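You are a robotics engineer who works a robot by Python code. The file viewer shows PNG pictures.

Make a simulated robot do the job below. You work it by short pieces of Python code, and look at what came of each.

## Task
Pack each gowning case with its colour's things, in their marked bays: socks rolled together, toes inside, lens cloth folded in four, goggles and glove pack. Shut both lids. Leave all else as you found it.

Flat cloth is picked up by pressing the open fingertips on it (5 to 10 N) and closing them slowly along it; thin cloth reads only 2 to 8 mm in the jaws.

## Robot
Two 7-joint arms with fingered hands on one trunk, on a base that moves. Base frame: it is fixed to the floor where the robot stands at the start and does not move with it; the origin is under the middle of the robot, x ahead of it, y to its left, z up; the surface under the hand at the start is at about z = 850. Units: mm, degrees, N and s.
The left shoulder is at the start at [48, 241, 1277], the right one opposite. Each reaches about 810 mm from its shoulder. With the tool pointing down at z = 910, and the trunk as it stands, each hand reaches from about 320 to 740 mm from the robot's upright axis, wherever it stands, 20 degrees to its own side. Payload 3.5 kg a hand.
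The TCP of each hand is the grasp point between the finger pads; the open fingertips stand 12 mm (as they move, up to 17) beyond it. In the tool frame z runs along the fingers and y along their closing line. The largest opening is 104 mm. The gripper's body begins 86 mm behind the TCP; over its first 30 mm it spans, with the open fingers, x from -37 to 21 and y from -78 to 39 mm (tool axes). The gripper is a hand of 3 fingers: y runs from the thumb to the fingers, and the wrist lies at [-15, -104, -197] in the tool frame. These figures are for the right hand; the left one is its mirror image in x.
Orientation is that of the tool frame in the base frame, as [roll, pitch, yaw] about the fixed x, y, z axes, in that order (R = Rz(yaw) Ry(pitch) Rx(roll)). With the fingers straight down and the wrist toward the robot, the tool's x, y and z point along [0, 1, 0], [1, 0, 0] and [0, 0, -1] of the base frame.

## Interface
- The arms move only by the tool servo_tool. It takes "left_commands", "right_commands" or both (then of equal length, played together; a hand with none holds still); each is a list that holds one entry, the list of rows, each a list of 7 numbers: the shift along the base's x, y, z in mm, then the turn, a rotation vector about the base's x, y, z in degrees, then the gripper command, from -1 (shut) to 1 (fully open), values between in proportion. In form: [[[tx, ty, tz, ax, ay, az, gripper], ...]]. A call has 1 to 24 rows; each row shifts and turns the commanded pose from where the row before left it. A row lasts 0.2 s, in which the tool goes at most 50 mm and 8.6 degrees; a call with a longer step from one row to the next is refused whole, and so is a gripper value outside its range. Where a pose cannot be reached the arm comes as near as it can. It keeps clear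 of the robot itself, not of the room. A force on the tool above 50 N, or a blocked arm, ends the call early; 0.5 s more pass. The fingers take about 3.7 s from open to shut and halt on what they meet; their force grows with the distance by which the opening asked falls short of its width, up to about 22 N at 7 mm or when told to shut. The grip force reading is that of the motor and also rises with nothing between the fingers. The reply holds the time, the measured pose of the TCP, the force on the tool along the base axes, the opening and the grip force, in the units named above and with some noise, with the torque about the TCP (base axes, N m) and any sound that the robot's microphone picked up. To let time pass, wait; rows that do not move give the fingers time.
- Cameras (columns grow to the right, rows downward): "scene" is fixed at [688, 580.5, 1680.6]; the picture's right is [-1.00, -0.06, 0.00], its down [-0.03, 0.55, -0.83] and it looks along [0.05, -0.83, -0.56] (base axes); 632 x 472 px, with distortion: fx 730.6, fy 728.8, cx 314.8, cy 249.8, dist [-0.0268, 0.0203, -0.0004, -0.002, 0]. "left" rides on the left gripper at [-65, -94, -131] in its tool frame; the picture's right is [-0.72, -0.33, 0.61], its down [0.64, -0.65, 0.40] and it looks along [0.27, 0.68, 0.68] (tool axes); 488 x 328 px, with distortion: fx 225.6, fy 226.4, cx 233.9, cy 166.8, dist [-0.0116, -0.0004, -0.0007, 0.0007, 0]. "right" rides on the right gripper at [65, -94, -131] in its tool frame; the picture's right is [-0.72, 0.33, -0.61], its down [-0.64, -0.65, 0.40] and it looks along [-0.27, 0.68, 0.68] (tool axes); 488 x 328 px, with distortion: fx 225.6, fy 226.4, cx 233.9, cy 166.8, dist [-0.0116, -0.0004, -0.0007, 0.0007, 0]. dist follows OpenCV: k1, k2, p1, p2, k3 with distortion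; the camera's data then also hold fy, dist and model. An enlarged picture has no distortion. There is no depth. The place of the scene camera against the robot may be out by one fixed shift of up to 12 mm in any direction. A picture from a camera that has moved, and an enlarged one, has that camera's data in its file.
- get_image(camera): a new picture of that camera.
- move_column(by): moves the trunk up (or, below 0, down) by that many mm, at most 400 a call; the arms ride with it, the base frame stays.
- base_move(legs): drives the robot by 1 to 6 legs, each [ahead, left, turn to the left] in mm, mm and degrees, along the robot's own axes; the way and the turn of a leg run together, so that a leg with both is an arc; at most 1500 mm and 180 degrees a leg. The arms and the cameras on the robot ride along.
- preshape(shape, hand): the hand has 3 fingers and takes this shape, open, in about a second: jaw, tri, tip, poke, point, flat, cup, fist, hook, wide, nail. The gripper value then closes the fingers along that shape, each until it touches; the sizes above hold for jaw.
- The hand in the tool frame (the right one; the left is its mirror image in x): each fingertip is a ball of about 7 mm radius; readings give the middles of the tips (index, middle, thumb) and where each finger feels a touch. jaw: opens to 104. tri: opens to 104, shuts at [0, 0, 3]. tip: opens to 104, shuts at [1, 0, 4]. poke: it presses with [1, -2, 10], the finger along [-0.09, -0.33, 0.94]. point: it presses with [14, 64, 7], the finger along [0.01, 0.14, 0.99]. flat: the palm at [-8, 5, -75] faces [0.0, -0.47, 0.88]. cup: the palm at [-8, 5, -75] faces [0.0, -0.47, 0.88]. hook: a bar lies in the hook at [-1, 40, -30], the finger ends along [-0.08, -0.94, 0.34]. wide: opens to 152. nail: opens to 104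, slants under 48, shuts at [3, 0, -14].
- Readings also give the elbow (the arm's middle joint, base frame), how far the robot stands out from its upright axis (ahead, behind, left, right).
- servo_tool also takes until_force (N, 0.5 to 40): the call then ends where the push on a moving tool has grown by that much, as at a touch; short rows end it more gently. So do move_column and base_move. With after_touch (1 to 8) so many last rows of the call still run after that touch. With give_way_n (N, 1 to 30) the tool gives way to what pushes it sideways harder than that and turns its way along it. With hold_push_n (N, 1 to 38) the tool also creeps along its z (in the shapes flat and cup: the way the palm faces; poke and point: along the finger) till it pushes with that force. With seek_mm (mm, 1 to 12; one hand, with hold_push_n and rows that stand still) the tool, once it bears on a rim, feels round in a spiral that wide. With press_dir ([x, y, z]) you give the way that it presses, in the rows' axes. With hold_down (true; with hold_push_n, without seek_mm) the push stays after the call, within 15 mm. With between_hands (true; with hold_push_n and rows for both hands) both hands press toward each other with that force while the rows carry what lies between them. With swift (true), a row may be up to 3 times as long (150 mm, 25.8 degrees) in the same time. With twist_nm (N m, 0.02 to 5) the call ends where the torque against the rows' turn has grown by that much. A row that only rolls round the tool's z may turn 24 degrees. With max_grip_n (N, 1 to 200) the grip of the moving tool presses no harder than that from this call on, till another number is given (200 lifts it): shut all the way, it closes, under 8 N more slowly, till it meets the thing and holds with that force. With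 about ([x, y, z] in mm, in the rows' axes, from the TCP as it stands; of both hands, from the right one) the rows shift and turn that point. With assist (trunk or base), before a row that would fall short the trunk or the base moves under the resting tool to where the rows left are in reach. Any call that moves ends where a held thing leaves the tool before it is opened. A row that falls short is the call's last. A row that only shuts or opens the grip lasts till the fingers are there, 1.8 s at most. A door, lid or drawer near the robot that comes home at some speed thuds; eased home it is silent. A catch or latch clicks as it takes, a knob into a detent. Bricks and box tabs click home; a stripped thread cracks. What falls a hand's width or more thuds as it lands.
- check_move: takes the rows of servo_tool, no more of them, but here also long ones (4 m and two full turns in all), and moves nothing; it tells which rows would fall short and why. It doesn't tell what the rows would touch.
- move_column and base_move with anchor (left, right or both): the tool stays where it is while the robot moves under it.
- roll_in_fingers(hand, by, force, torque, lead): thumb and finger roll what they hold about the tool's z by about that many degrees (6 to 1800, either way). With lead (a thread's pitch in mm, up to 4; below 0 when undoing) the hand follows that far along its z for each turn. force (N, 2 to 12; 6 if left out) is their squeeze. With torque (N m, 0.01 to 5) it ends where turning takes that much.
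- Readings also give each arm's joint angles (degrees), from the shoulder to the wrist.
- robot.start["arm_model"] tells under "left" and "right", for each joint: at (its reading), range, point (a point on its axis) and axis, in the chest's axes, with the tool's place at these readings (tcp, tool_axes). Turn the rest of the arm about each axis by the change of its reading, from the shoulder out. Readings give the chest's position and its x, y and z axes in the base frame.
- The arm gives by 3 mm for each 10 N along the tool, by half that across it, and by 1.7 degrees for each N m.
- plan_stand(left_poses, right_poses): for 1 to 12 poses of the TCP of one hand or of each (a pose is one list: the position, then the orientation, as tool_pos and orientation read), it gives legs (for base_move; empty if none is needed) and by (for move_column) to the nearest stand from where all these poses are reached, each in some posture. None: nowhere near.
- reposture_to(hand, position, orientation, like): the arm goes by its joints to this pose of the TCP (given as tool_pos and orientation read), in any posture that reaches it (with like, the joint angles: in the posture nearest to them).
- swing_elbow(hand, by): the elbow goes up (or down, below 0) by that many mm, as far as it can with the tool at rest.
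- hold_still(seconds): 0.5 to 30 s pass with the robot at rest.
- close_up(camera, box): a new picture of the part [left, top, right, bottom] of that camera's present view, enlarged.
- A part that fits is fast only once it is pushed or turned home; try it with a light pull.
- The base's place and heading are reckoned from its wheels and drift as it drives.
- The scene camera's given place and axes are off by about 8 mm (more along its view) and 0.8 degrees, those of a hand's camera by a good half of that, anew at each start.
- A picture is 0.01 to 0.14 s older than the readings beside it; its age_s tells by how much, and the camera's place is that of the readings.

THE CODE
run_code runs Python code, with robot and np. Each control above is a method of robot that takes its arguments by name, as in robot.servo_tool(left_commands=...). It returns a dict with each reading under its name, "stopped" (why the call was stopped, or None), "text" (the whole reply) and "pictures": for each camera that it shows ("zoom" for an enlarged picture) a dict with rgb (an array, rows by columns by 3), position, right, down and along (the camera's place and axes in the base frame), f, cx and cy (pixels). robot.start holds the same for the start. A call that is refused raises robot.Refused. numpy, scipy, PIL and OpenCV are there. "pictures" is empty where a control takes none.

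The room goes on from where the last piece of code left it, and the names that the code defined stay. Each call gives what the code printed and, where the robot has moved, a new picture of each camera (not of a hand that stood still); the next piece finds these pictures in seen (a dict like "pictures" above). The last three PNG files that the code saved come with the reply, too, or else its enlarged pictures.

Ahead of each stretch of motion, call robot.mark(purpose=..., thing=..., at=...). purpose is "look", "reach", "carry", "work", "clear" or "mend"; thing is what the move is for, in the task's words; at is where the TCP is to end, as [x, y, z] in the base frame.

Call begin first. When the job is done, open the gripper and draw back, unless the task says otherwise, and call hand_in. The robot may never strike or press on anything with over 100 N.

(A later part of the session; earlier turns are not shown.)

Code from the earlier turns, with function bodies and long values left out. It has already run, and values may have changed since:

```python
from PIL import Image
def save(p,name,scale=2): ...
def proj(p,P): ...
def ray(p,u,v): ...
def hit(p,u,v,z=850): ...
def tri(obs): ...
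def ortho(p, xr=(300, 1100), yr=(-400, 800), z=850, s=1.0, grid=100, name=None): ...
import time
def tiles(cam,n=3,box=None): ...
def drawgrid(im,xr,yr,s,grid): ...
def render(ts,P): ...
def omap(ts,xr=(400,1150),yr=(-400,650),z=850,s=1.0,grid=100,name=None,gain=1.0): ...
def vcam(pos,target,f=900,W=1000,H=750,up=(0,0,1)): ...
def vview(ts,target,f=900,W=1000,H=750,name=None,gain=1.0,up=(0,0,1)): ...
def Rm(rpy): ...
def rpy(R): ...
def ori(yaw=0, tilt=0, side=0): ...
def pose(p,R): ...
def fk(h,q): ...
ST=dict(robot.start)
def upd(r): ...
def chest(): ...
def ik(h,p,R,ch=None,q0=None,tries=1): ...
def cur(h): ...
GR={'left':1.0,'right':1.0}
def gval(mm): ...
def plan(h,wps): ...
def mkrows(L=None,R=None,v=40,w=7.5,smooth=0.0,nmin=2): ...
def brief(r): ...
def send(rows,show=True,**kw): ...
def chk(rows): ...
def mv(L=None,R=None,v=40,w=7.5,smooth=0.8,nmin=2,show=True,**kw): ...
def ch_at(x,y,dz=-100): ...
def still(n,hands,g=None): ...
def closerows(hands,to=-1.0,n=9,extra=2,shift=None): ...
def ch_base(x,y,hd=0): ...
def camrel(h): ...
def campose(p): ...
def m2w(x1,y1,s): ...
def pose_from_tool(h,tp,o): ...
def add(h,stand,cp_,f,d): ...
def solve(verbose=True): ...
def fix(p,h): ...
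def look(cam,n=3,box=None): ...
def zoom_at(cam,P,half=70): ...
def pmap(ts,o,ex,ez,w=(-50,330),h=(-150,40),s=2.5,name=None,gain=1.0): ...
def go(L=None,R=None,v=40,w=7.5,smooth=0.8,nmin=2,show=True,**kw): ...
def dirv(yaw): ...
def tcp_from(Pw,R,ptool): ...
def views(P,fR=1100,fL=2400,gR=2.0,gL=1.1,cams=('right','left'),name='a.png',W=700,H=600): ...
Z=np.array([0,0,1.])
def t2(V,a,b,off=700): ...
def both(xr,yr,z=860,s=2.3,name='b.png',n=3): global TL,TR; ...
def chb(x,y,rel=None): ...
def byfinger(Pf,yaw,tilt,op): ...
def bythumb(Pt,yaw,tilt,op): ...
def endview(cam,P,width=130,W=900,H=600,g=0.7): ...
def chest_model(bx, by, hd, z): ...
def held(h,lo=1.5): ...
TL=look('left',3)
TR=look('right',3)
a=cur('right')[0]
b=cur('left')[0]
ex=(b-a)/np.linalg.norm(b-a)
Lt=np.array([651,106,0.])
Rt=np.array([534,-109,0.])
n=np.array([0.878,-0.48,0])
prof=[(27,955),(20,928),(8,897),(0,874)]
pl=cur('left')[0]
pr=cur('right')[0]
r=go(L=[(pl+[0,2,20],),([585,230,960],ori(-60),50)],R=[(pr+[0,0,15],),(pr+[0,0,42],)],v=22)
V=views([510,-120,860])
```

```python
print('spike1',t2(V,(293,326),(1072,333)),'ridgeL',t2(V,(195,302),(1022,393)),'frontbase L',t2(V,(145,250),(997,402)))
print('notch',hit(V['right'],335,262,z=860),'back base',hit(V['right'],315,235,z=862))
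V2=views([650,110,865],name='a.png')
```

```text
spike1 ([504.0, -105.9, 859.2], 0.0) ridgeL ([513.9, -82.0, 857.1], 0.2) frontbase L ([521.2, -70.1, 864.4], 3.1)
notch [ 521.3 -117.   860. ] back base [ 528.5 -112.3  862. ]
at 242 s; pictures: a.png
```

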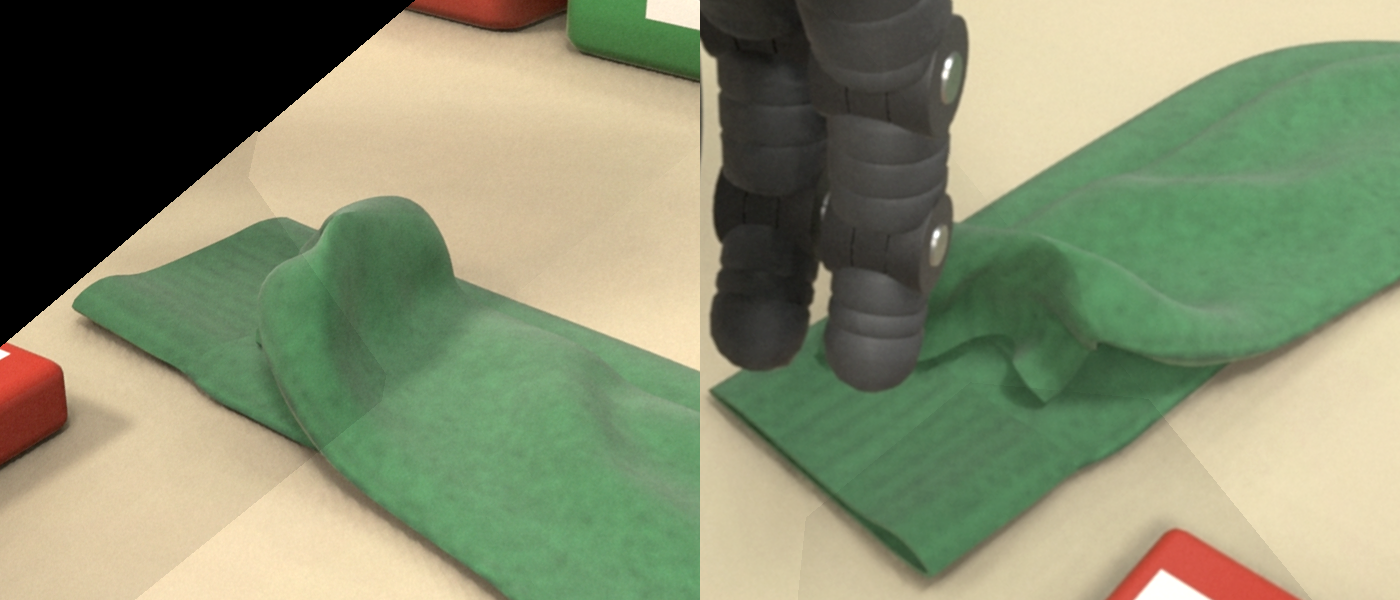

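```python
for uv in ((940,365),(1000,335),(1045,402),(1090,345),(820,355),(830,365),(960,320)):
    print(uv,hit(V2['left'],uv[0]-700,uv[1],z=860))
for uv in ((410,285),(375,250),(420,190),(370,215),(280,280)):
    print(uv,hit(V['right'],*uv,z=860))
print(ST['left_fingertips'],ST['right_fingertips'])
```

```text
(940, 365) [656.8 140.3 860. ]
(1000, 335) [653.8 123.5 860. ]
(1045, 402) [630.7 131.5 860. ]
(1090, 345) [635.9 110.8 860. ]
(820, 355) [679.7 158.  860. ]
(830, 365) [675.4 158.4 860. ]
(960, 320) [664.5 126.6 860. ]
(410, 285) [ 513.4 -135.   860. ]
(375, 250) [ 524.3 -127.2  860. ]
(420, 190) [ 542.7 -140.5  860. ]
(370, 215) [ 535.4 -126.8  860. ]
(280, 280) [ 516.9 -103.2  860. ]
[[-5.6, 31.5, 3.7], [10.5, 32.7, 3.6], [-0.2, -33.0, 2.6]] [[5.7, 33.6, 3.9], [-11.3, 33.8, 4.5], [0.3, -34.8, 2.9]]
at 242 s; pictures: none, as the robot has not moved
```

```python
wl=bythumb([668,131,863],-89,3,28); wr=bythumb([527,-127,863],32,3,25)
robot.mark(purpose='mend',thing='green sock (smooth the ends)',at=list(wr[0]))
r=go(L=[(wl[0]+[-5,12,48],wl[1],28),(wl[0]+Z*2,)],R=[(wr[0]+[-3,-3,42],wr[1],25),(wr[0]+Z*2,)],v=18,nmin=8,smooth=0.5)
r=send(still(3,['left','right']),hold_push_n=6)
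V=views([530,-120,860],name='b.png')
def openrows(spec,n):
    out={}
    for h,(to,shift,rv) in spec.items():
        gs=np.linspace(GR[h],gval(to),n+1)[1:]
        out[h]=[[*map(float,np.array(shift)/n),*map(float,np.array(rv)/n),float(g)] for g in gs]+[[0,0,0,0,0,0,float(gs[-1])]]
    return out
rv=lambda y_,a,b: np.degrees((ori(y_,b)*ori(y_,a).inv()).as_rotvec())
r=send(openrows({'left':(76,-dirv(-89)*24,rv(-89,3,1.5)),'right':(80,-dirv(32)*27.5,rv(32,3,1.5))},12),hold_push_n=6)
both((420,760),(-200,200),z=856,s=1.8,name='a.png')
```

```text
t=244.4 stop=None
  L p=[668.6, 111.6, 868.3] o=[177.2, -0.1, 1.2] F=[-0.3, -0.6, -0.1] open=28.1 gf=0.1 q=[65, 0, -55, 54, 74, -68, -51]
  R p=[543.7, -117.0, 868.4] o=[177.0, 0.0, 121.7] F=[-0.5, 0.6, 0.9] open=23.4 gf=0.0 q=[10, 72, -23, 124, 56, -44, 10] | left joints allow a turn about the tool's z of: [20.0, -140.0] | right joints allow a turn about the tool's z of: [80.0, -200.0] | robot x, y, heading: [129.3, 181.2, 0.0] | chest position: [174.8, 179.1, 1204.9]
t=245.5 stop=None
  L p=[668.8, 110.9, 865.3] o=[177.2, -0.3, 1.2] F=[-0.8, 1.0, 6.4] open=28.5 gf=0.1 q=[65, 0, -55, 53, 74, -67, -52]
  R p=[543.5, -116.8, 865.5] o=[176.9, 0.1, 121.8] F=[-0.3, 0.3, 3.5] open=23.4 gf=0.1 q=[9, 71, -23, 123, 56, -44, 10] | left_mean force: [-0.34, 0.3, 3.37] | right_mean force: [-0.62, 0.79, 2.03] | left joints allow a turn about the tool's z of: [20.0, -140.0] | right joints allow a turn about the tool's z of: [80.0, -200.0] | robot x, y, heading: [129.3, 181.2, 0.0] | chest position: [174.1, 179.2, 1205.0]
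t=248.6 stop=None
  L p=[667.4, 133.2, 862.8] o=[178.7, -0.1, 0.9] F=[-0.6, -2.3, 5.3] open=78.1 gf=0.0 q=[64, 3, -55, 57, 74, -69, -51]
  R p=[520.8, -131.2, 863.5] o=[178.8, 0.0, 121.7] F=[0.1, 0.8, 7.6] open=81.0 gf=8.9 q=[3, 78, -21, 126, 57, -39, 13] | left joints allow a turn about the tool's z of: [20.0, -150.0] | right joints allow a turn about the tool's z of: [80.0, -200.0] | robot x, y, heading: [129.3, 181.2, -0.1] | chest position: [174.0, 179.1, 1205.0]
at 249 s; pictures: scene, right, left, b.png, a.png
```

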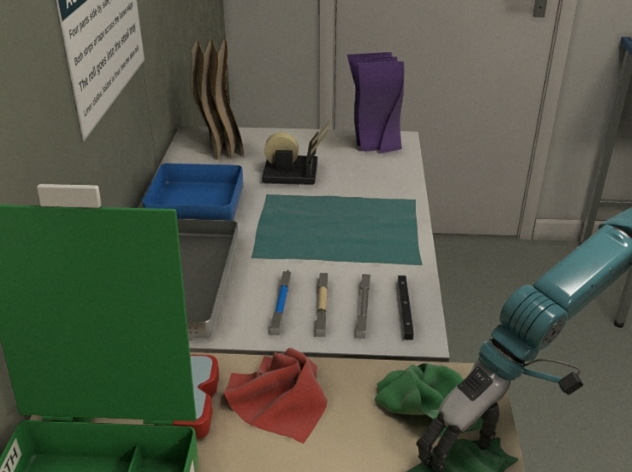

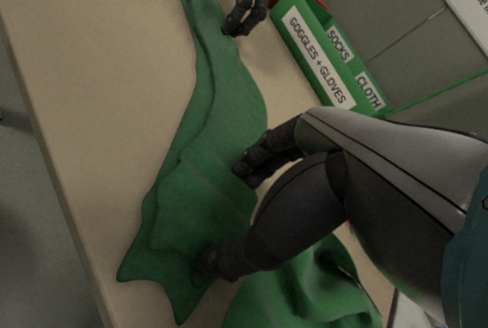

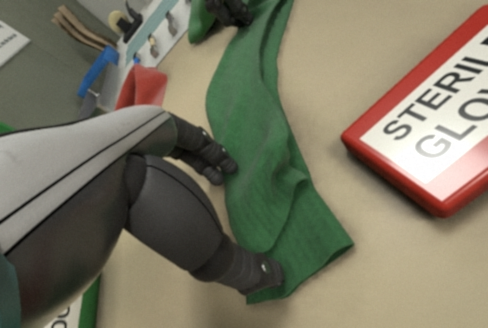

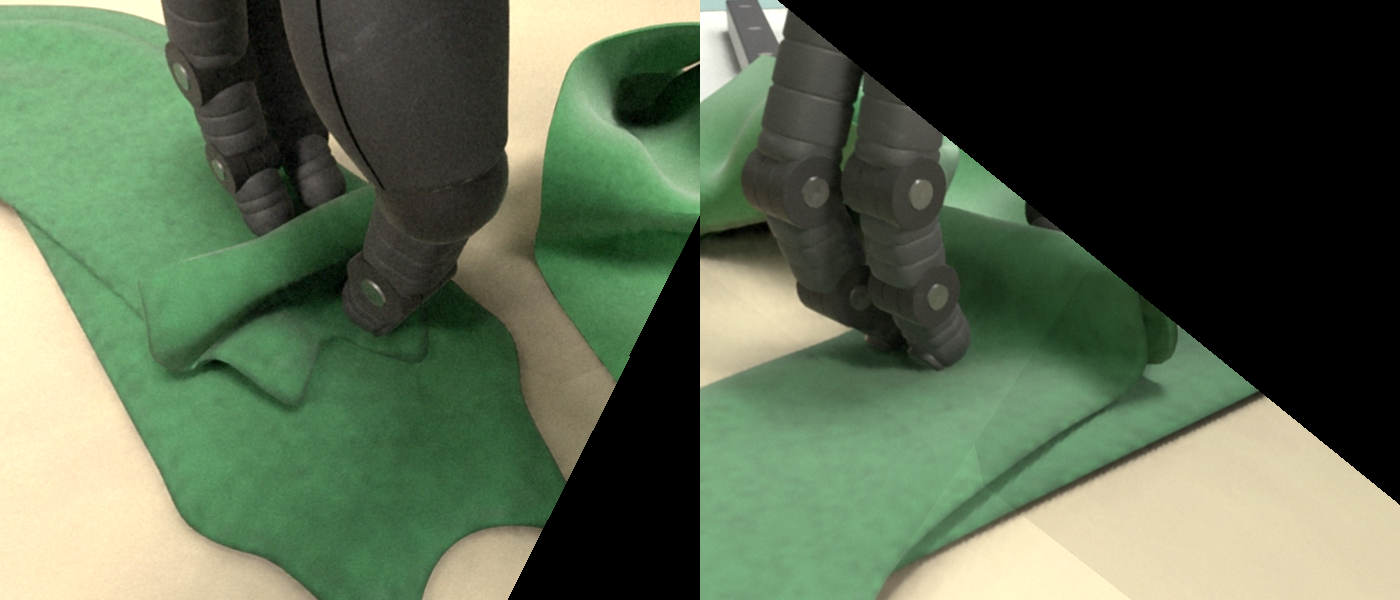

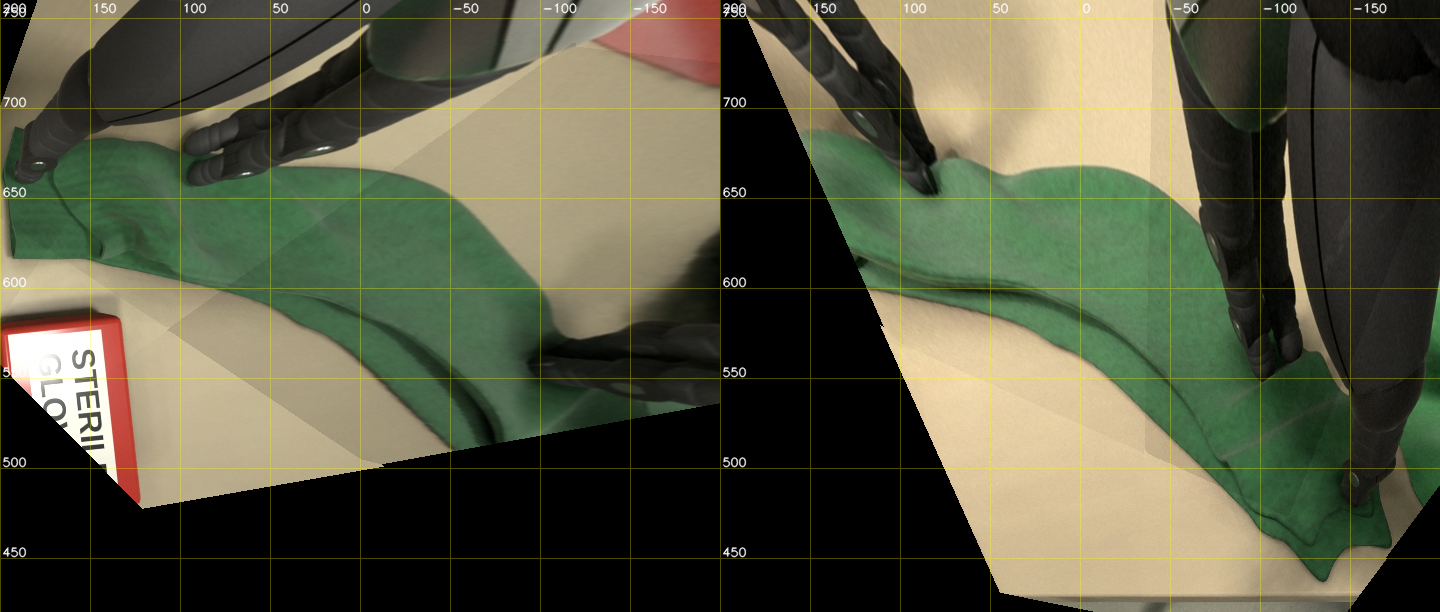

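```python
yaw=34;u=dirv(yaw)
w=bythumb([449,-160,858],yaw,5,44); print(w[0])
pl=cur('left')[0];pr=cur('right')[0]
robot.mark(purpose='reach',thing='green socks (toes)',at=list(w[0]))
r=go(L=[(pl+Z*25,None,70),([580,175,955],ori(-78),55),([492,215,975],ori(-70),48)],R=[(pr+Z*18,None,70),(w[0]+Z*22,w[1],44),(w[0]+Z*4,w[1],44)],v=18,nmin=10,smooth=0.4)
r=send(still(3,['right']),hold_push_n=4)
V=views([485,-138,860])
```

```text
[ 472.7 -144.   863.5]
t=252.9 stop=None
  L p=[492.6, 216.9, 971.3] o=[179.6, 0.3, 20.0] F=[0.2, -0.2, -0.2] open=48.4 gf=0.0 q=[53, 30, -50, 130, 61, -85, 8]
  R p=[473.4, -144.3, 864.5] o=[174.9, 0.1, 124.2] F=[-0.2, 0.5, 1.0] open=44.2 gf=0.0 q=[8, 98, -43, 131, 30, -14, 43] | right_touch: [-, -, [4.0, -33.7, 12.4]] | left joints allow a turn about the tool's z of: [200.0, -130.0] | right joints allow a turn about the tool's z of: [40.0, -270.0] | robot x, y, heading: [129.3, 181.2, 0.0] | chest position: [174.8, 179.1, 1204.9]
t=253.6 stop=None
  L p=[492.7, 216.7, 971.3] o=[179.7, 0.3, 20.0] F=[-0.2, -0.3, 0.1] open=48.4 gf=0.1 q=[53, 30, -50, 130, 61, -85, 8]
  R p=[473.5, -143.9, 864.3] o=[174.9, 0.1, 124.2] F=[-0.3, 0.6, 5.7] open=44.5 gf=0.0 q=[8, 98, -43, 131, 30, -14, 43] | left_mean force: [-0.03, -0.33, -0.02] | right_mean force: [-0.08, 0.62, 2.54] | right_touch: [-, -, [4.0, -33.3, 12.5]] | right joints allow a turn about the tool's z of: [40.0, 0.0] | robot x, y, heading: [129.3, 181.2, 0.0] | chest position: [174.7, 179.2, 1205.0]
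at 254 s; pictures: scene, right, left, a.png
```

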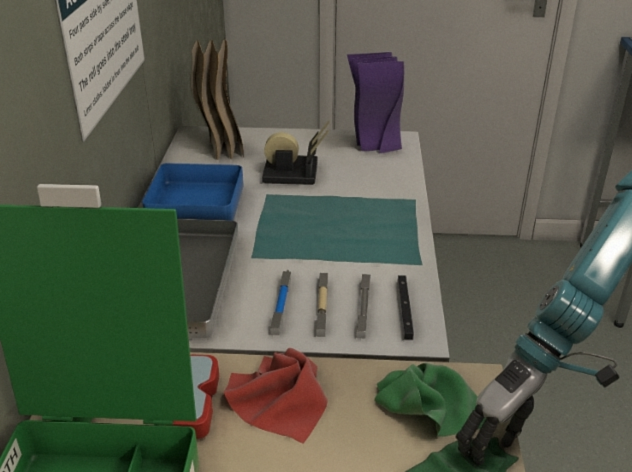

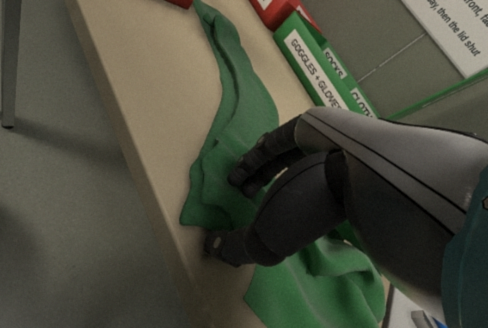

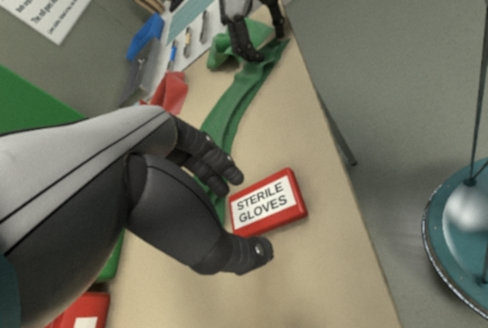

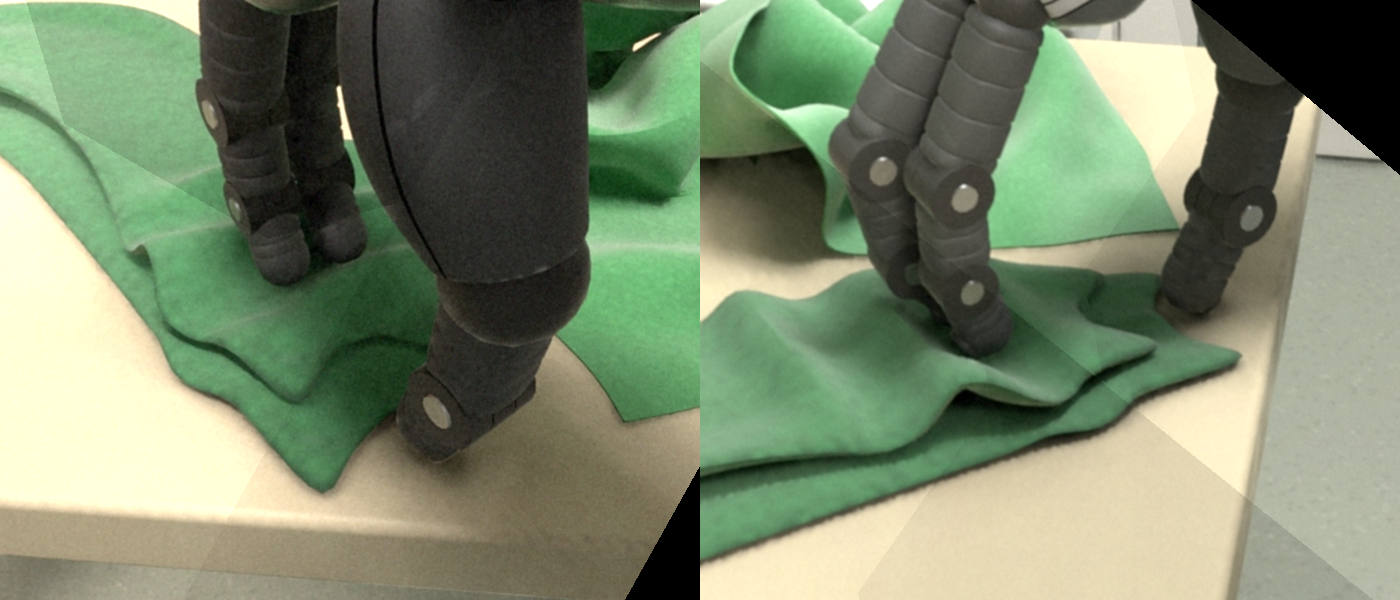

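```python
robot.mark(purpose='work',thing='green socks (pinch the toes)',at=[475,-143,863])
rows=closerows(['right'],n=9,extra=2,shift={'right':u*3})
ax=rv(yaw,5,1)
for i in range(2): rows['right'][i][3:6]=list(map(float,ax/2))
r=send(rows,hold_push_n=5,max_grip_n=14)
V=views([485,-138,865])
```

```text
t=257.3 stop=None
  L p=[492.6, 216.8, 971.2] o=[179.7, 0.3, 20.0] F=[0.1, -0.2, 0.0] open=48.4 gf=0.1 q=[53, 30, -50, 130, 61, -85, 8]
  R p=[476.5, -141.5, 863.1] o=[178.3, -0.4, 124.3] F=[-1.6, 0.8, 6.3] open=10.0 gf=13.8 q=[0, 96, -32, 131, 44, -19, 30] | left_mean force: [-0.08, -0.24, -0.07] | right_mean force: [-1.66, 0.18, 6.79] | right joints allow a turn about the tool's z of: [90.0, 0.0] | robot x, y, heading: [129.3, 181.2, 0.0] | chest position: [174.6, 179.3, 1204.9]
at 257 s; pictures: scene, right, a.png
```

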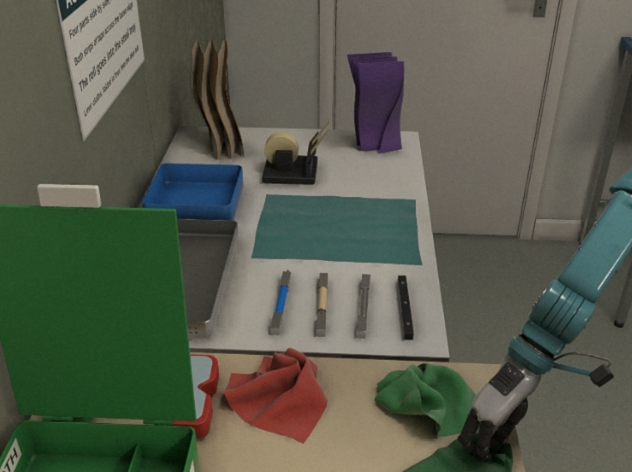

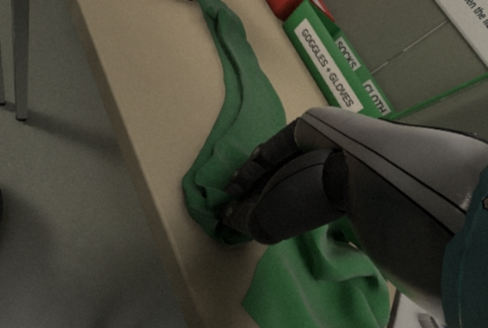

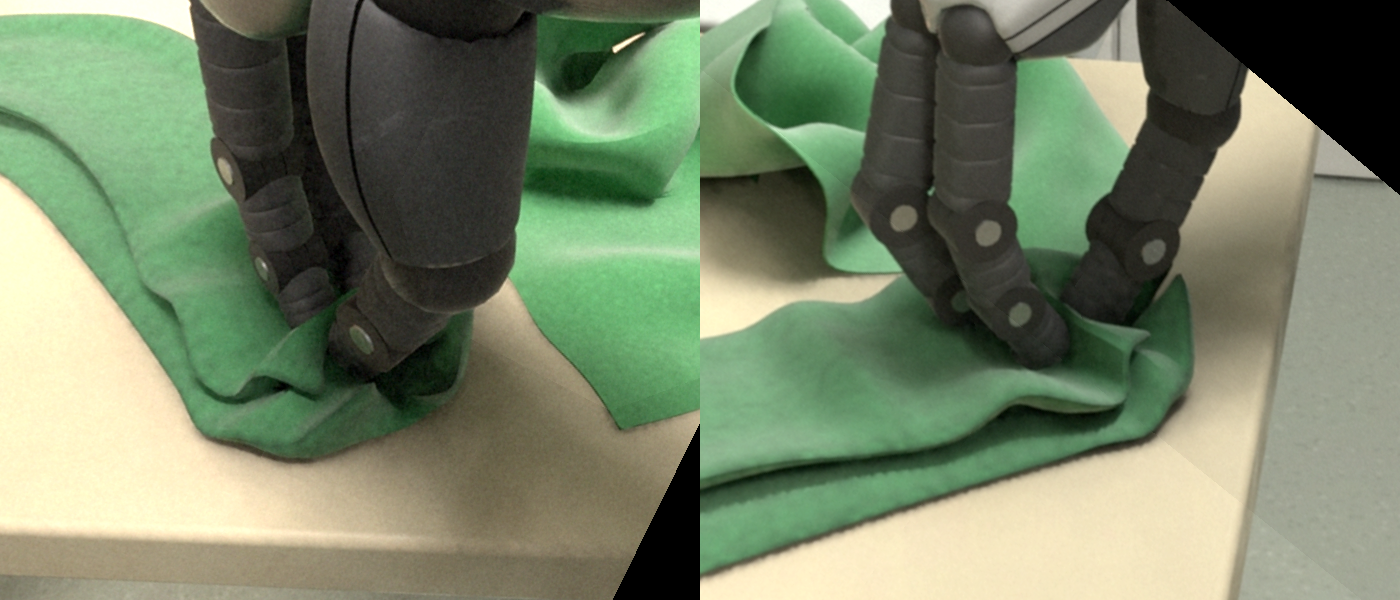

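```python
T0=cur('right')[0]
arc=[(6,22,-3),(26,42,-18)]
robot.mark(purpose='work',thing='green socks (roll)',at=list(T0+u*88+Z*24))
r=go(R=[(T0+u*a+Z*b,ori(yaw,t)) for a,b,t in arc],v=12,w=6)
V=views(T0+u*30+Z*15)
```

```text
t=259.0 stop=None
  L p=[492.9, 216.6, 971.3] o=[179.7, 0.3, 20.0] F=[0.0, -0.6, -0.2] open=48.4 gf=0.1 q=[53, 30, -50, 130, 61, -85, 8]
  R p=[498.0, -127.2, 903.0] o=[-161.6, 0.4, 123.8] F=[0.2, -0.6, -0.1] open=8.5 gf=14.0 q=[25, 66, -23, 127, 65, -81, 10] | right joints allow a turn about the tool's z of: [60.0, -200.0] | robot x, y, heading: [129.3, 181.2, 0.0] | chest position: [174.8, 179.1, 1204.9]
at 259 s; pictures: scene, right, a.png
```

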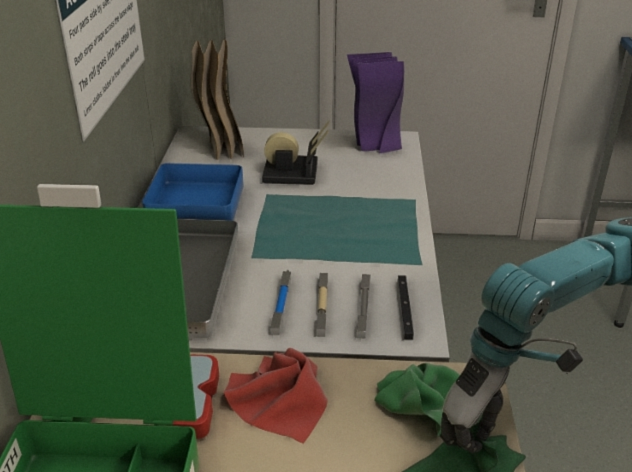

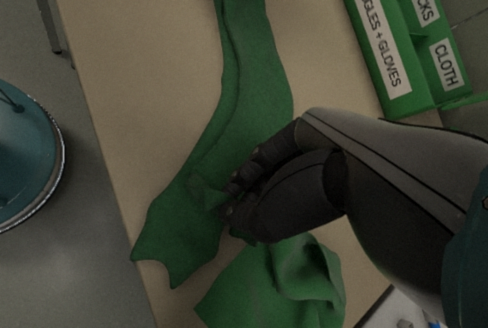

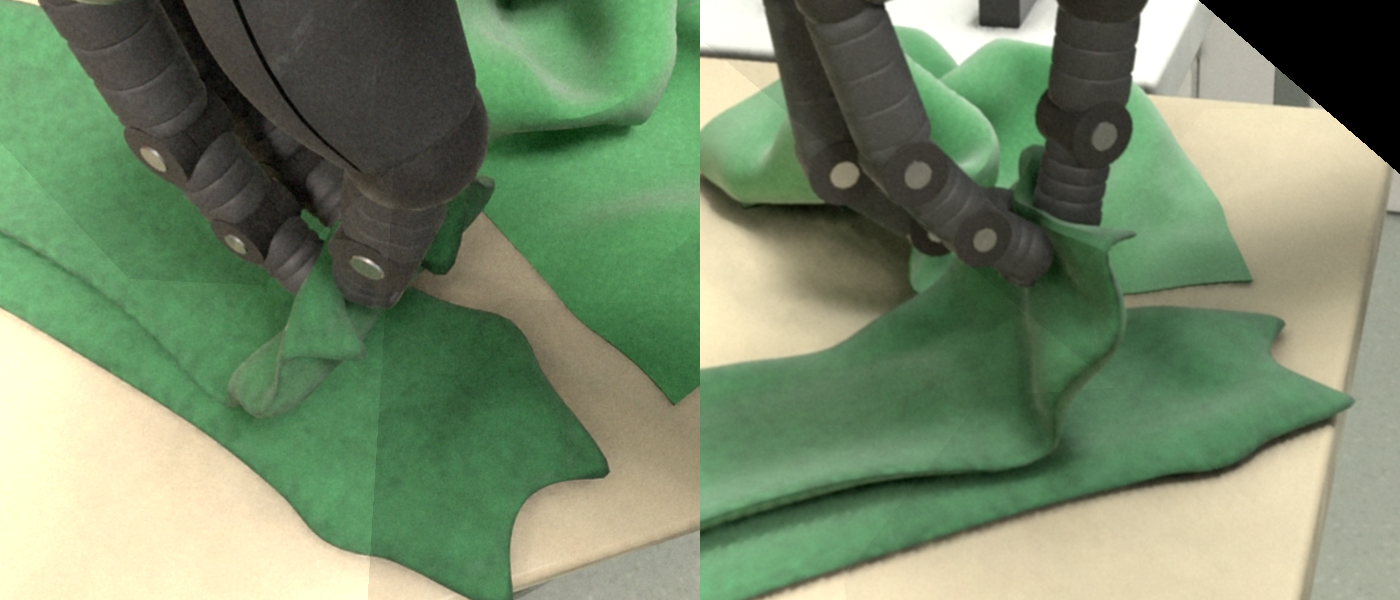

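```python
arc=[(54,42,-36),(82,22,-52)]
r=go(R=[(T0+u*a+Z*b,ori(yaw,t)) for a,b,t in arc],v=12,w=6)
T1=cur('right')[0]
robot.mark(purpose='clear',thing='green socks',at=list(T1+u*10+Z*50))
r=go(R=[(T1+Z*5,None,22)],v=3,nmin=4,show=False,max_grip_n=200)
r=go(R=[(T1+u*20+Z*14,ori(yaw,-48),28),(T1+u*10+Z*48,ori(yaw,-28),50),(T1-u*45+Z*45,ori(yaw,-5),54)],v=14)
V=views(T0+u*40+Z*5)
both((400,640),(-220,40),z=856,s=2.6)
```

```text
t=260.8 stop=None
  L p=[492.7, 216.5, 971.5] o=[179.7, 0.3, 19.9] F=[0.5, -0.8, -0.6] open=48.4 gf=0.3 q=[53, 30, -50, 130, 61, -85, 8]
  R p=[544.6, -95.6, 884.5] o=[-128.0, -0.2, 124.0] F=[0.5, -3.7, 0.1] open=8.5 gf=13.5 q=[63, 38, -61, 90, 67, -109, 10] | right joints allow a turn about the tool's z of: [120.0, -70.0] | robot x, y, heading: [129.3, 181.2, -0.1] | chest position: [174.8, 179.0, 1205.0]
t=264.8 stop=None
  L p=[492.8, 216.6, 971.1] o=[179.7, 0.3, 20.0] F=[0.3, -0.7, -1.0] open=48.4 gf=0.0 q=[53, 30, -50, 130, 61, -85, 8]
  R p=[506.6, -121.8, 929.8] o=[-174.8, 0.1, 124.1] F=[0.6, 0.2, 0.3] open=52.5 gf=0.1 q=[50, 86, -56, 132, 70, -50, 15] | right joints allow a turn about the tool's z of: [130.0, -200.0] | robot x, y, heading: [129.3, 181.2, 0.0] | chest position: [174.8, 179.0, 1205.3]
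at 265 s; pictures: scene, right, a.png, b.png
```

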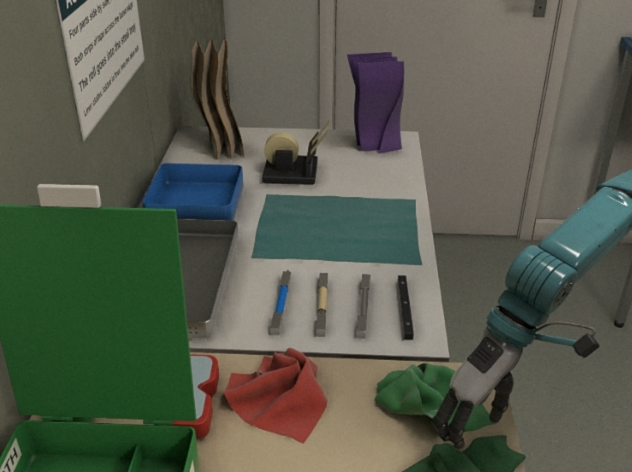

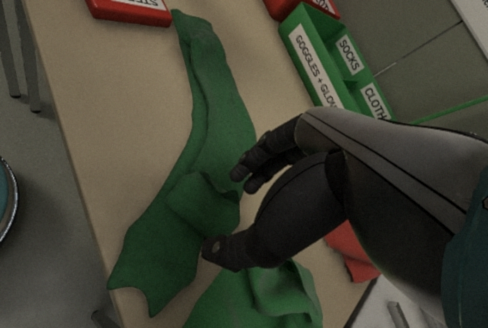

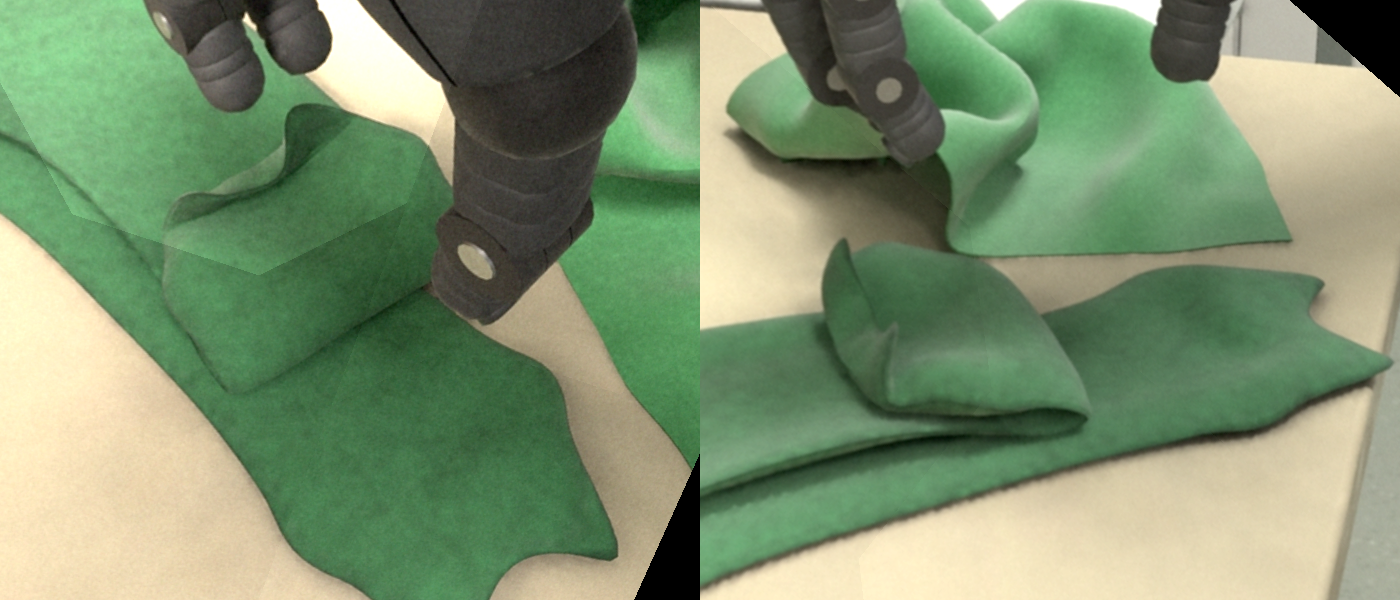

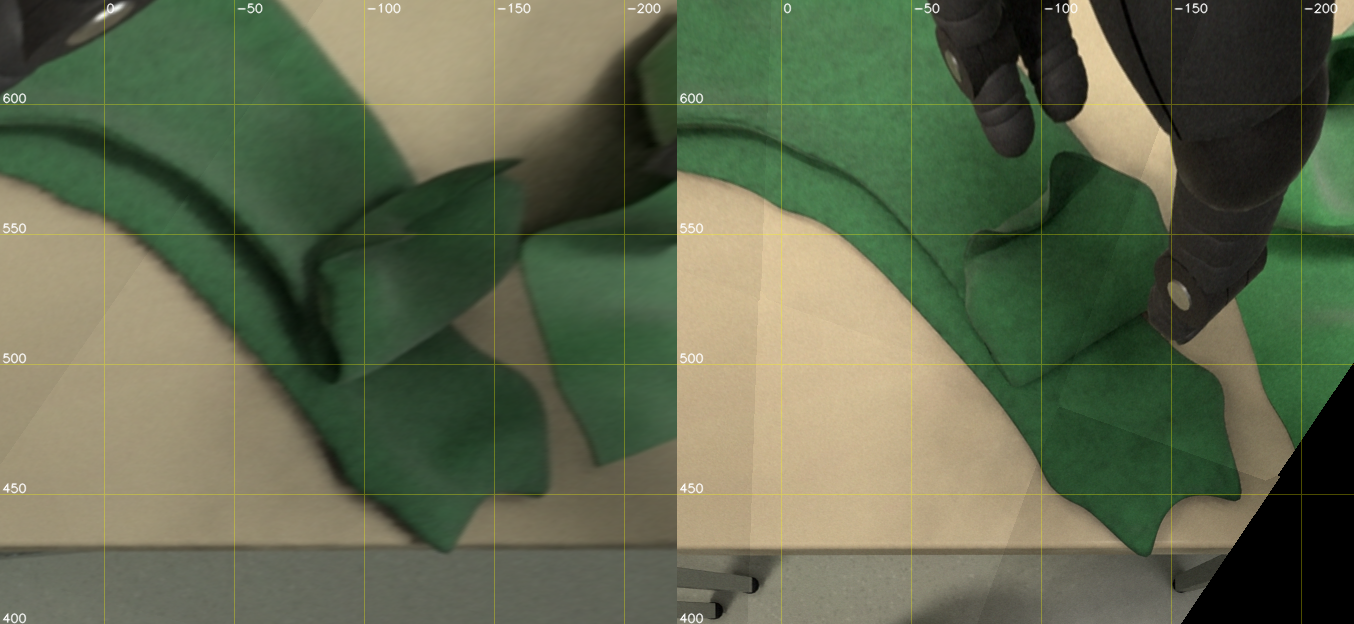

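```python
yaw=32;u=dirv(yaw)
N=np.array([448,-155,0.]); T=N+u*32
robot.mark(purpose='reach',thing='green socks (lower toe)',at=[T[0],T[1],863])
r=go(R=[(T+Z*895-u*3,ori(yaw,0),42),(T+Z*867,None,42)],v=16,nmin=5,show=False)
r=send(still(3,['right']),hold_push_n=6,show=False)
V=views([480,-135,860],name='b.png')
robot.mark(purpose='work',thing='green socks (roll)',at=[540,-97,886])
r=send(closerows(['right'],n=9,extra=2,shift={'right':u*12}),hold_push_n=6,max_grip_n=10)
T0=cur('right')[0]
r=go(R=[(T0+u*a+Z*b,ori(yaw,t)) for a,b,t in [(4,22,-3),(18,38,-18)]],v=12,w=6)
V=views(T0+u*20+Z*15)
```

```text
t=269.9 stop=None
  L p=[492.4, 216.8, 971.3] o=[179.7, 0.3, 20.0] F=[0.0, -0.9, -0.6] open=48.4 gf=0.2 q=[53, 30, -50, 130, 61, -85, 8]
  R p=[485.9, -131.1, 861.0] o=[179.9, -0.2, 122.0] F=[-0.4, -0.5, 6.9] open=13.2 gf=10.1 q=[40, 89, -67, 131, 47, -30, 27] | left_mean force: [0.16, -0.78, -0.66] | right_mean force: [-0.37, -0.39, 6.52] | right joints allow a turn about the tool's z of: [90.0, 0.0] | robot x, y, heading: [129.2, 181.2, -0.1] | chest position: [174.2, 179.3, 1205.4]
t=271.6 stop=None
  L p=[492.8, 216.5, 971.3] o=[179.7, 0.3, 20.0] F=[0.3, -1.1, -0.4] open=48.4 gf=0.1 q=[53, 30, -50, 130, 61, -85, 8]
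  R p=[500.2, -121.8, 896.5] o=[-161.5, 0.1, 121.9] F=[1.2, -1.5, 0.2] open=6.8 gf=10.2 q=[52, 75, -59, 127, 68, -68, 18] | right joints allow a turn about the tool's z of: [130.0, -200.0] | robot x, y, heading: [129.3, 181.2, -0.1] | chest position: [174.7, 179.0, 1205.3]
at 272 s; pictures: scene, right, b.png, a.png
```

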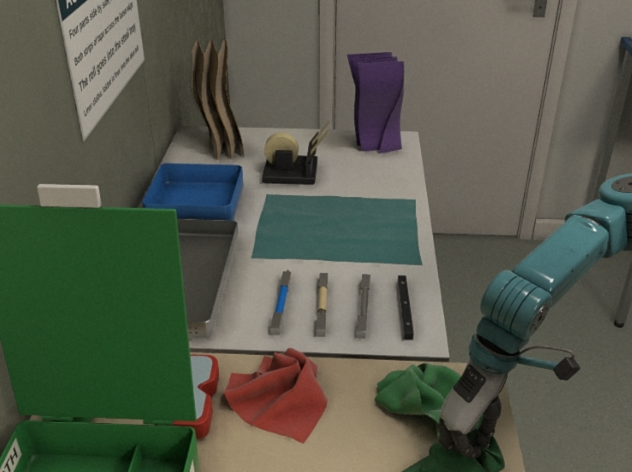

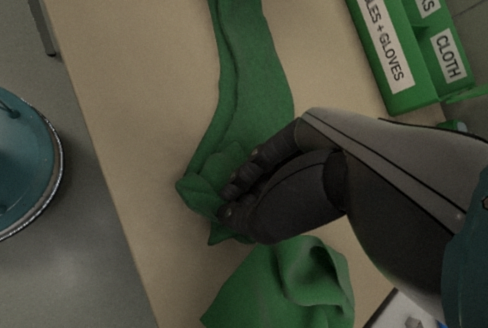

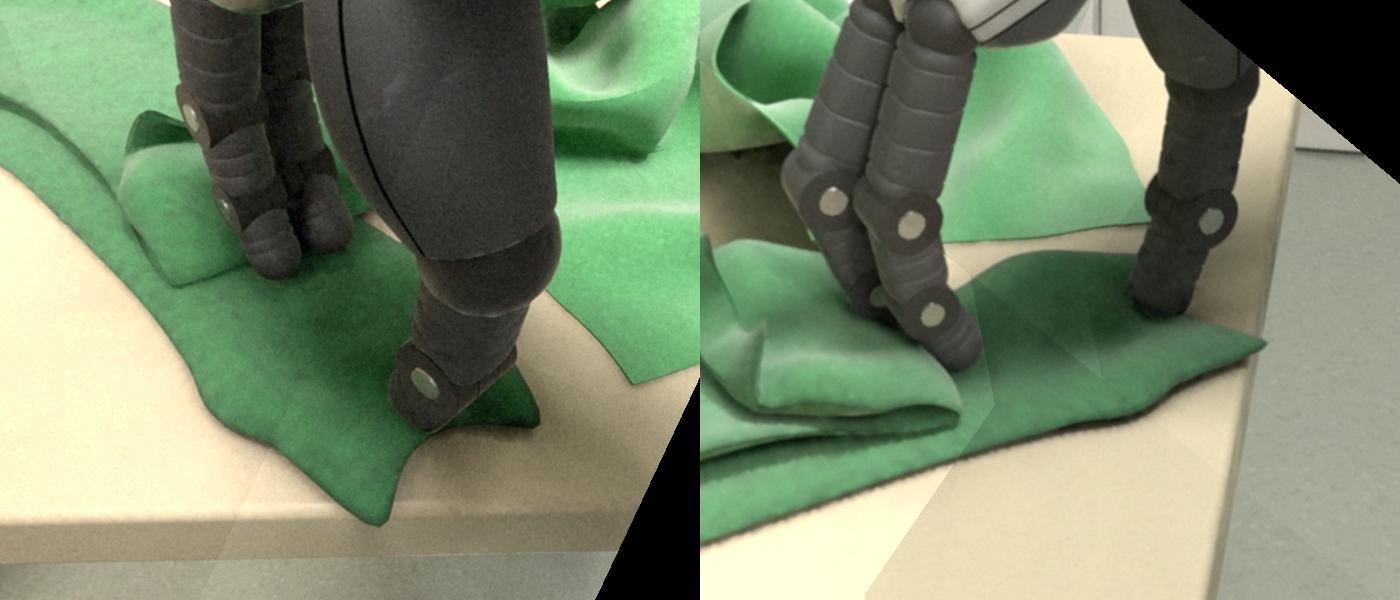

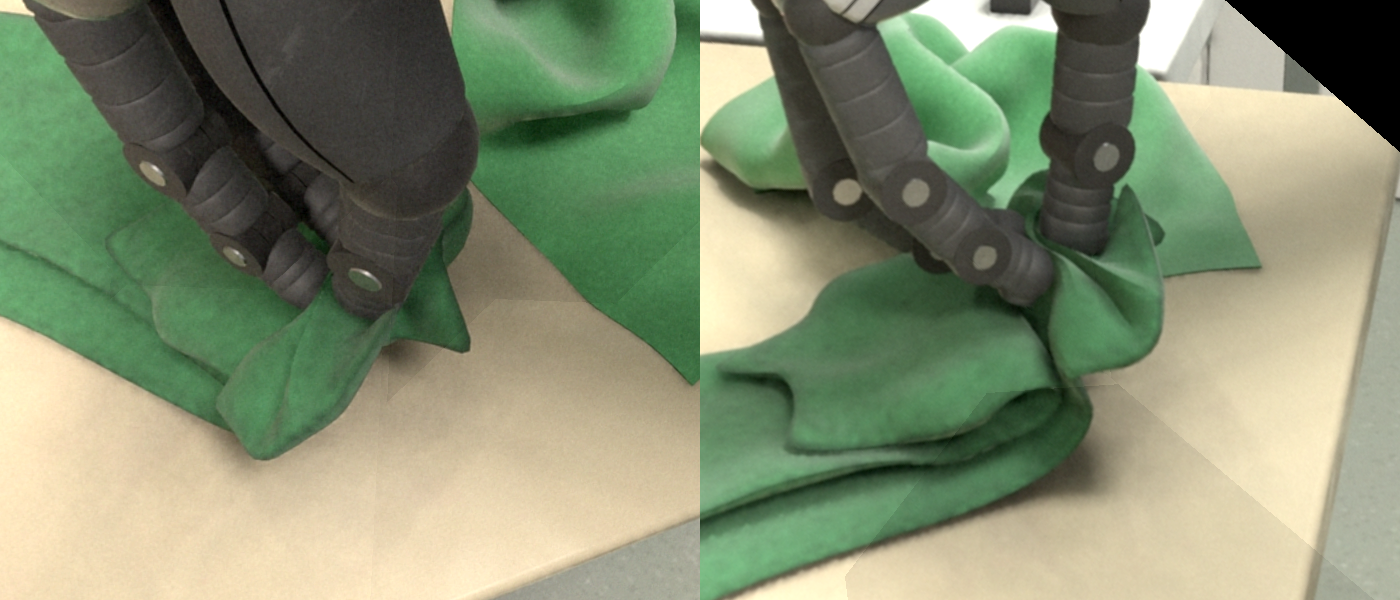

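```python
r=go(R=[(T0+u*a+Z*b,ori(yaw,t)) for a,b,t in [(42,42,-36),(66,27,-52)]],v=12,w=6)
T1,Rc=cur('right'); Pt=T1+Rc.apply([0,-10,2]); print(Pt)
Pt[2]=0
w=[bythumb(Pt+u*4+Z*895,yaw,-42,22),bythumb(Pt+u*14+Z*886,yaw,-20,36),bythumb(Pt+u*30+Z*876,yaw,-7,44),bythumb(Pt+u*48+Z*874,yaw,-4,44)]
for a in w: print(a[0]+a[1].apply([-2.5,(a[2]+14)/2,4]))
r=go(R=w,v=7,w=5,nmin=11,max_grip_n=200)
V=views(T0+u*70+Z*5)
```

```text
t=273.6 stop=None
  L p=[492.7, 216.5, 971.3] o=[179.7, 0.3, 19.9] F=[0.0, -0.4, -0.3] open=48.4 gf=0.1 q=[53, 30, -50, 130, 61, -85, 8]
  R p=[542.1, -96.1, 887.9] o=[-128.1, 0.0, 121.9] F=[0.6, -3.3, 1.4] open=4.2 gf=10.1 q=[69, 41, -70, 91, 73, -105, 14] | right joints allow a turn about the tool's z of: [120.0, -80.0] | robot x, y, heading: [129.2, 181.2, -0.1] | chest position: [174.5, 179.0, 1205.5]
[ 535.5 -100.2  894.5]
[562.4 -86.4 870.2]
[588.3 -70.2 868. ]
[611.  -56.  867.9]
[626.6 -46.3 869. ]
t=276.6 stop=None
  L p=[492.9, 216.6, 971.2] o=[179.7, 0.3, 20.0] F=[0.3, -0.3, -0.6] open=48.4 gf=0.0 q=[53, 30, -50, 130, 61, -85, 8]
  R p=[601.7, -58.8, 875.5] o=[-176.1, 0.1, 122.2] F=[0.1, -0.4, -0.4] open=44.1 gf=0.1 q=[52, 59, -59, 113, 56, -58, 19] | right joints allow a turn about the tool's z of: [150.0, -180.0] | robot x, y, heading: [129.3, 181.2, 0.0] | chest position: [174.8, 179.0, 1205.4]
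at 277 s; pictures: scene, right, a.png
```

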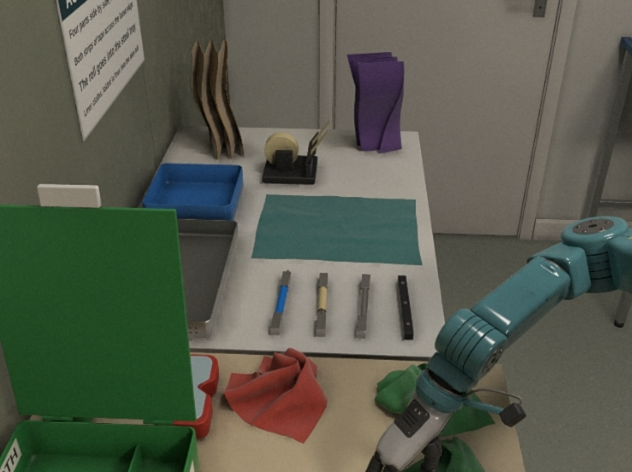

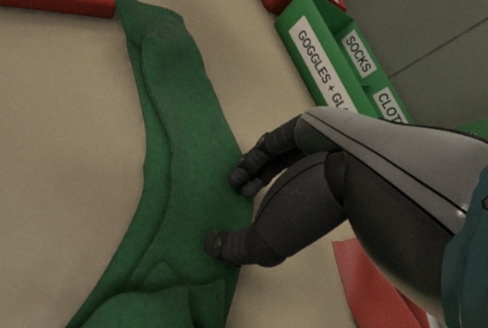

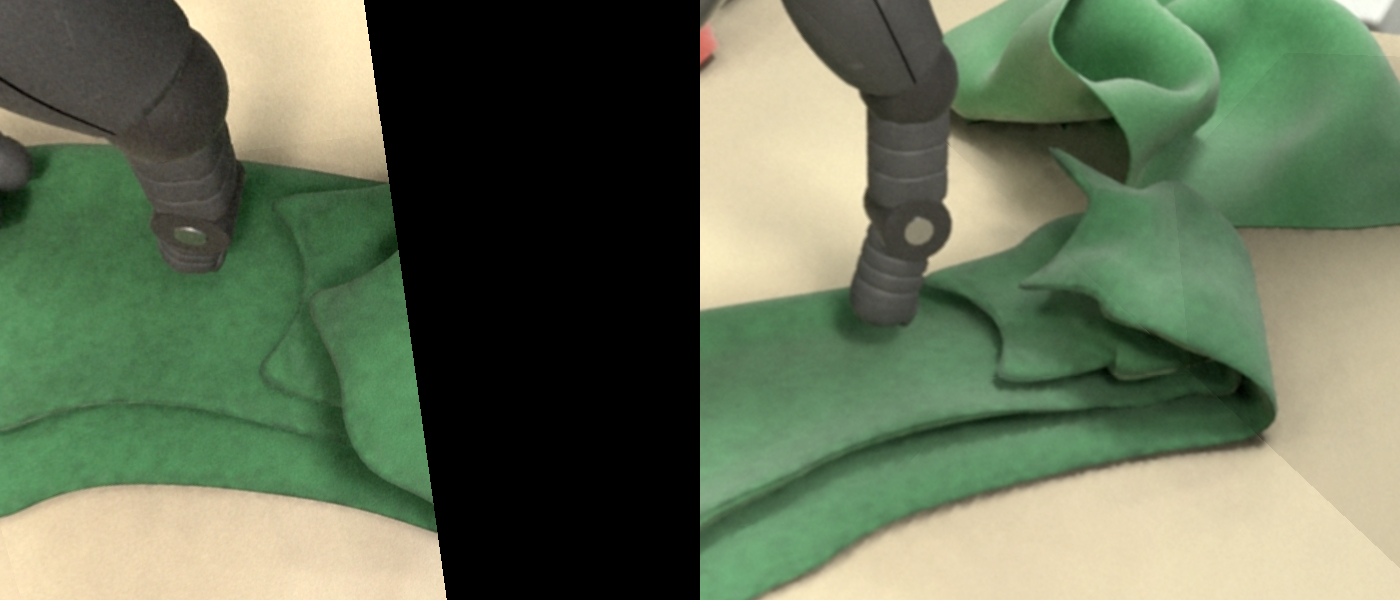

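```python
print('upper spike L',t2(V,(265,378),(998,378)),'upper spike R',t2(V,(278,205),(925,283)),'lower spike L',t2(V,(312,298),(1022,286)))
for nm,uv,z in (('foldL',(1272,425),857),('foldR',(1243,235),865),('lowspikeR',(1052,149),895),('lownotch',(1085,215),885)): print(nm,hit(V['left'],uv[0]-700,uv[1],z=z))
sc=look('scene',2,(370,380,540,472))
omap(sc,xr=(440,640),yr=(-240,-60),s=4,z=860,grid=20,name='b.png',gain=1.3)
```

```text
upper spike L ([546.9, -66.9, 858.8], 1.2) upper spike R ([581.1, -99.6, 860.8], 0.1) lower spike L ([548.9, -85.4, 873.7], 0.2)
foldL [483.7 -73.1 857. ]
foldR [ 510.8 -144.8  865. ]
lowspikeR [ 553.3 -116.8  895. ]
lownotch [ 540.2 -104.6  885. ]
at 277 s; pictures: b.png
```

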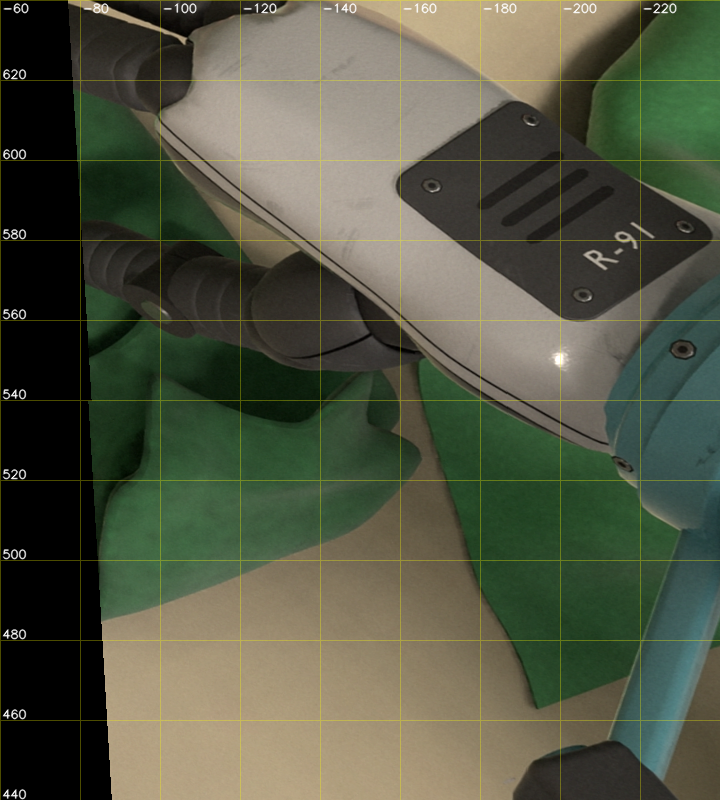

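```python
yaw=28;u=dirv(yaw); F=np.array([497,-108,0.])
w=bythumb(F-u*12+Z*858.5,yaw,18,34); print(w[0], w[0]+w[1].apply([-2.5,24,4]))
T1=cur('right')[0]
robot.mark(purpose='reach',thing='green socks (roll)',at=list(w[0]))
r=go(R=[(T1+Z*25,None,40),([545,-88,918],ori(30,8),34),(w[0]-u*10+Z*36,w[1],34),(w[0]-u*3+Z*12,),(w[0],)],v=16,w=7,smooth=0.5)
V=views(F+u*30+Z*865,name='b.png')
robot.mark(purpose='work',thing='green socks (roll)',at=list(w[0]+u*10))
r=send(closerows(['right'],n=7,extra=2,shift={'right':u*9-Z*3}),max_grip_n=10)
V=views(F+u*30+Z*865)
```

```text
[ 505.7 -103.4  868.8] [528.2 -94.3 872.4]
t=279.9 stop=None
  L p=[492.6, 216.6, 971.4] o=[179.7, 0.3, 20.0] F=[0.2, -0.1, -0.5] open=48.4 gf=0.0 q=[53, 30, -50, 130, 61, -85, 8]
  R p=[504.5, -104.2, 869.4] o=[162.2, 0.1, 118.2] F=[-1.3, 0.4, 3.6] open=34.9 gf=0.1 q=[31, 89, -69, 133, -16, -21, 85] | right_touch: [-, -, [3.5, -28.2, 12.6]] | right joints allow a turn about the tool's z of: [120.0, -10.0] | robot x, y, heading: [129.3, 181.2, -0.1] | chest position: [174.4, 179.1, 1205.5]
t=282.4 stop=None
  L p=[492.7, 216.7, 971.2] o=[179.7, 0.3, 20.0] F=[0.2, -0.2, -0.4] open=48.4 gf=0.1 q=[53, 30, -50, 130, 61, -85, 8]
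  R p=[513.1, -99.9, 866.4] o=[162.1, 0.0, 118.2] F=[-1.5, 1.6, 2.1] open=12.4 gf=10.1 q=[32, 87, -68, 132, -12, -21, 81] | left_mean force: [0.1, -0.2, -0.32] | right_mean force: [-1.67, 1.44, 1.95] | right joints allow a turn about the tool's z of: [120.0, -10.0] | robot x, y, heading: [129.3, 181.2, 0.0] | chest position: [174.5, 179.1, 1205.4]
at 282 s; pictures: scene, right, b.png, a.png
```

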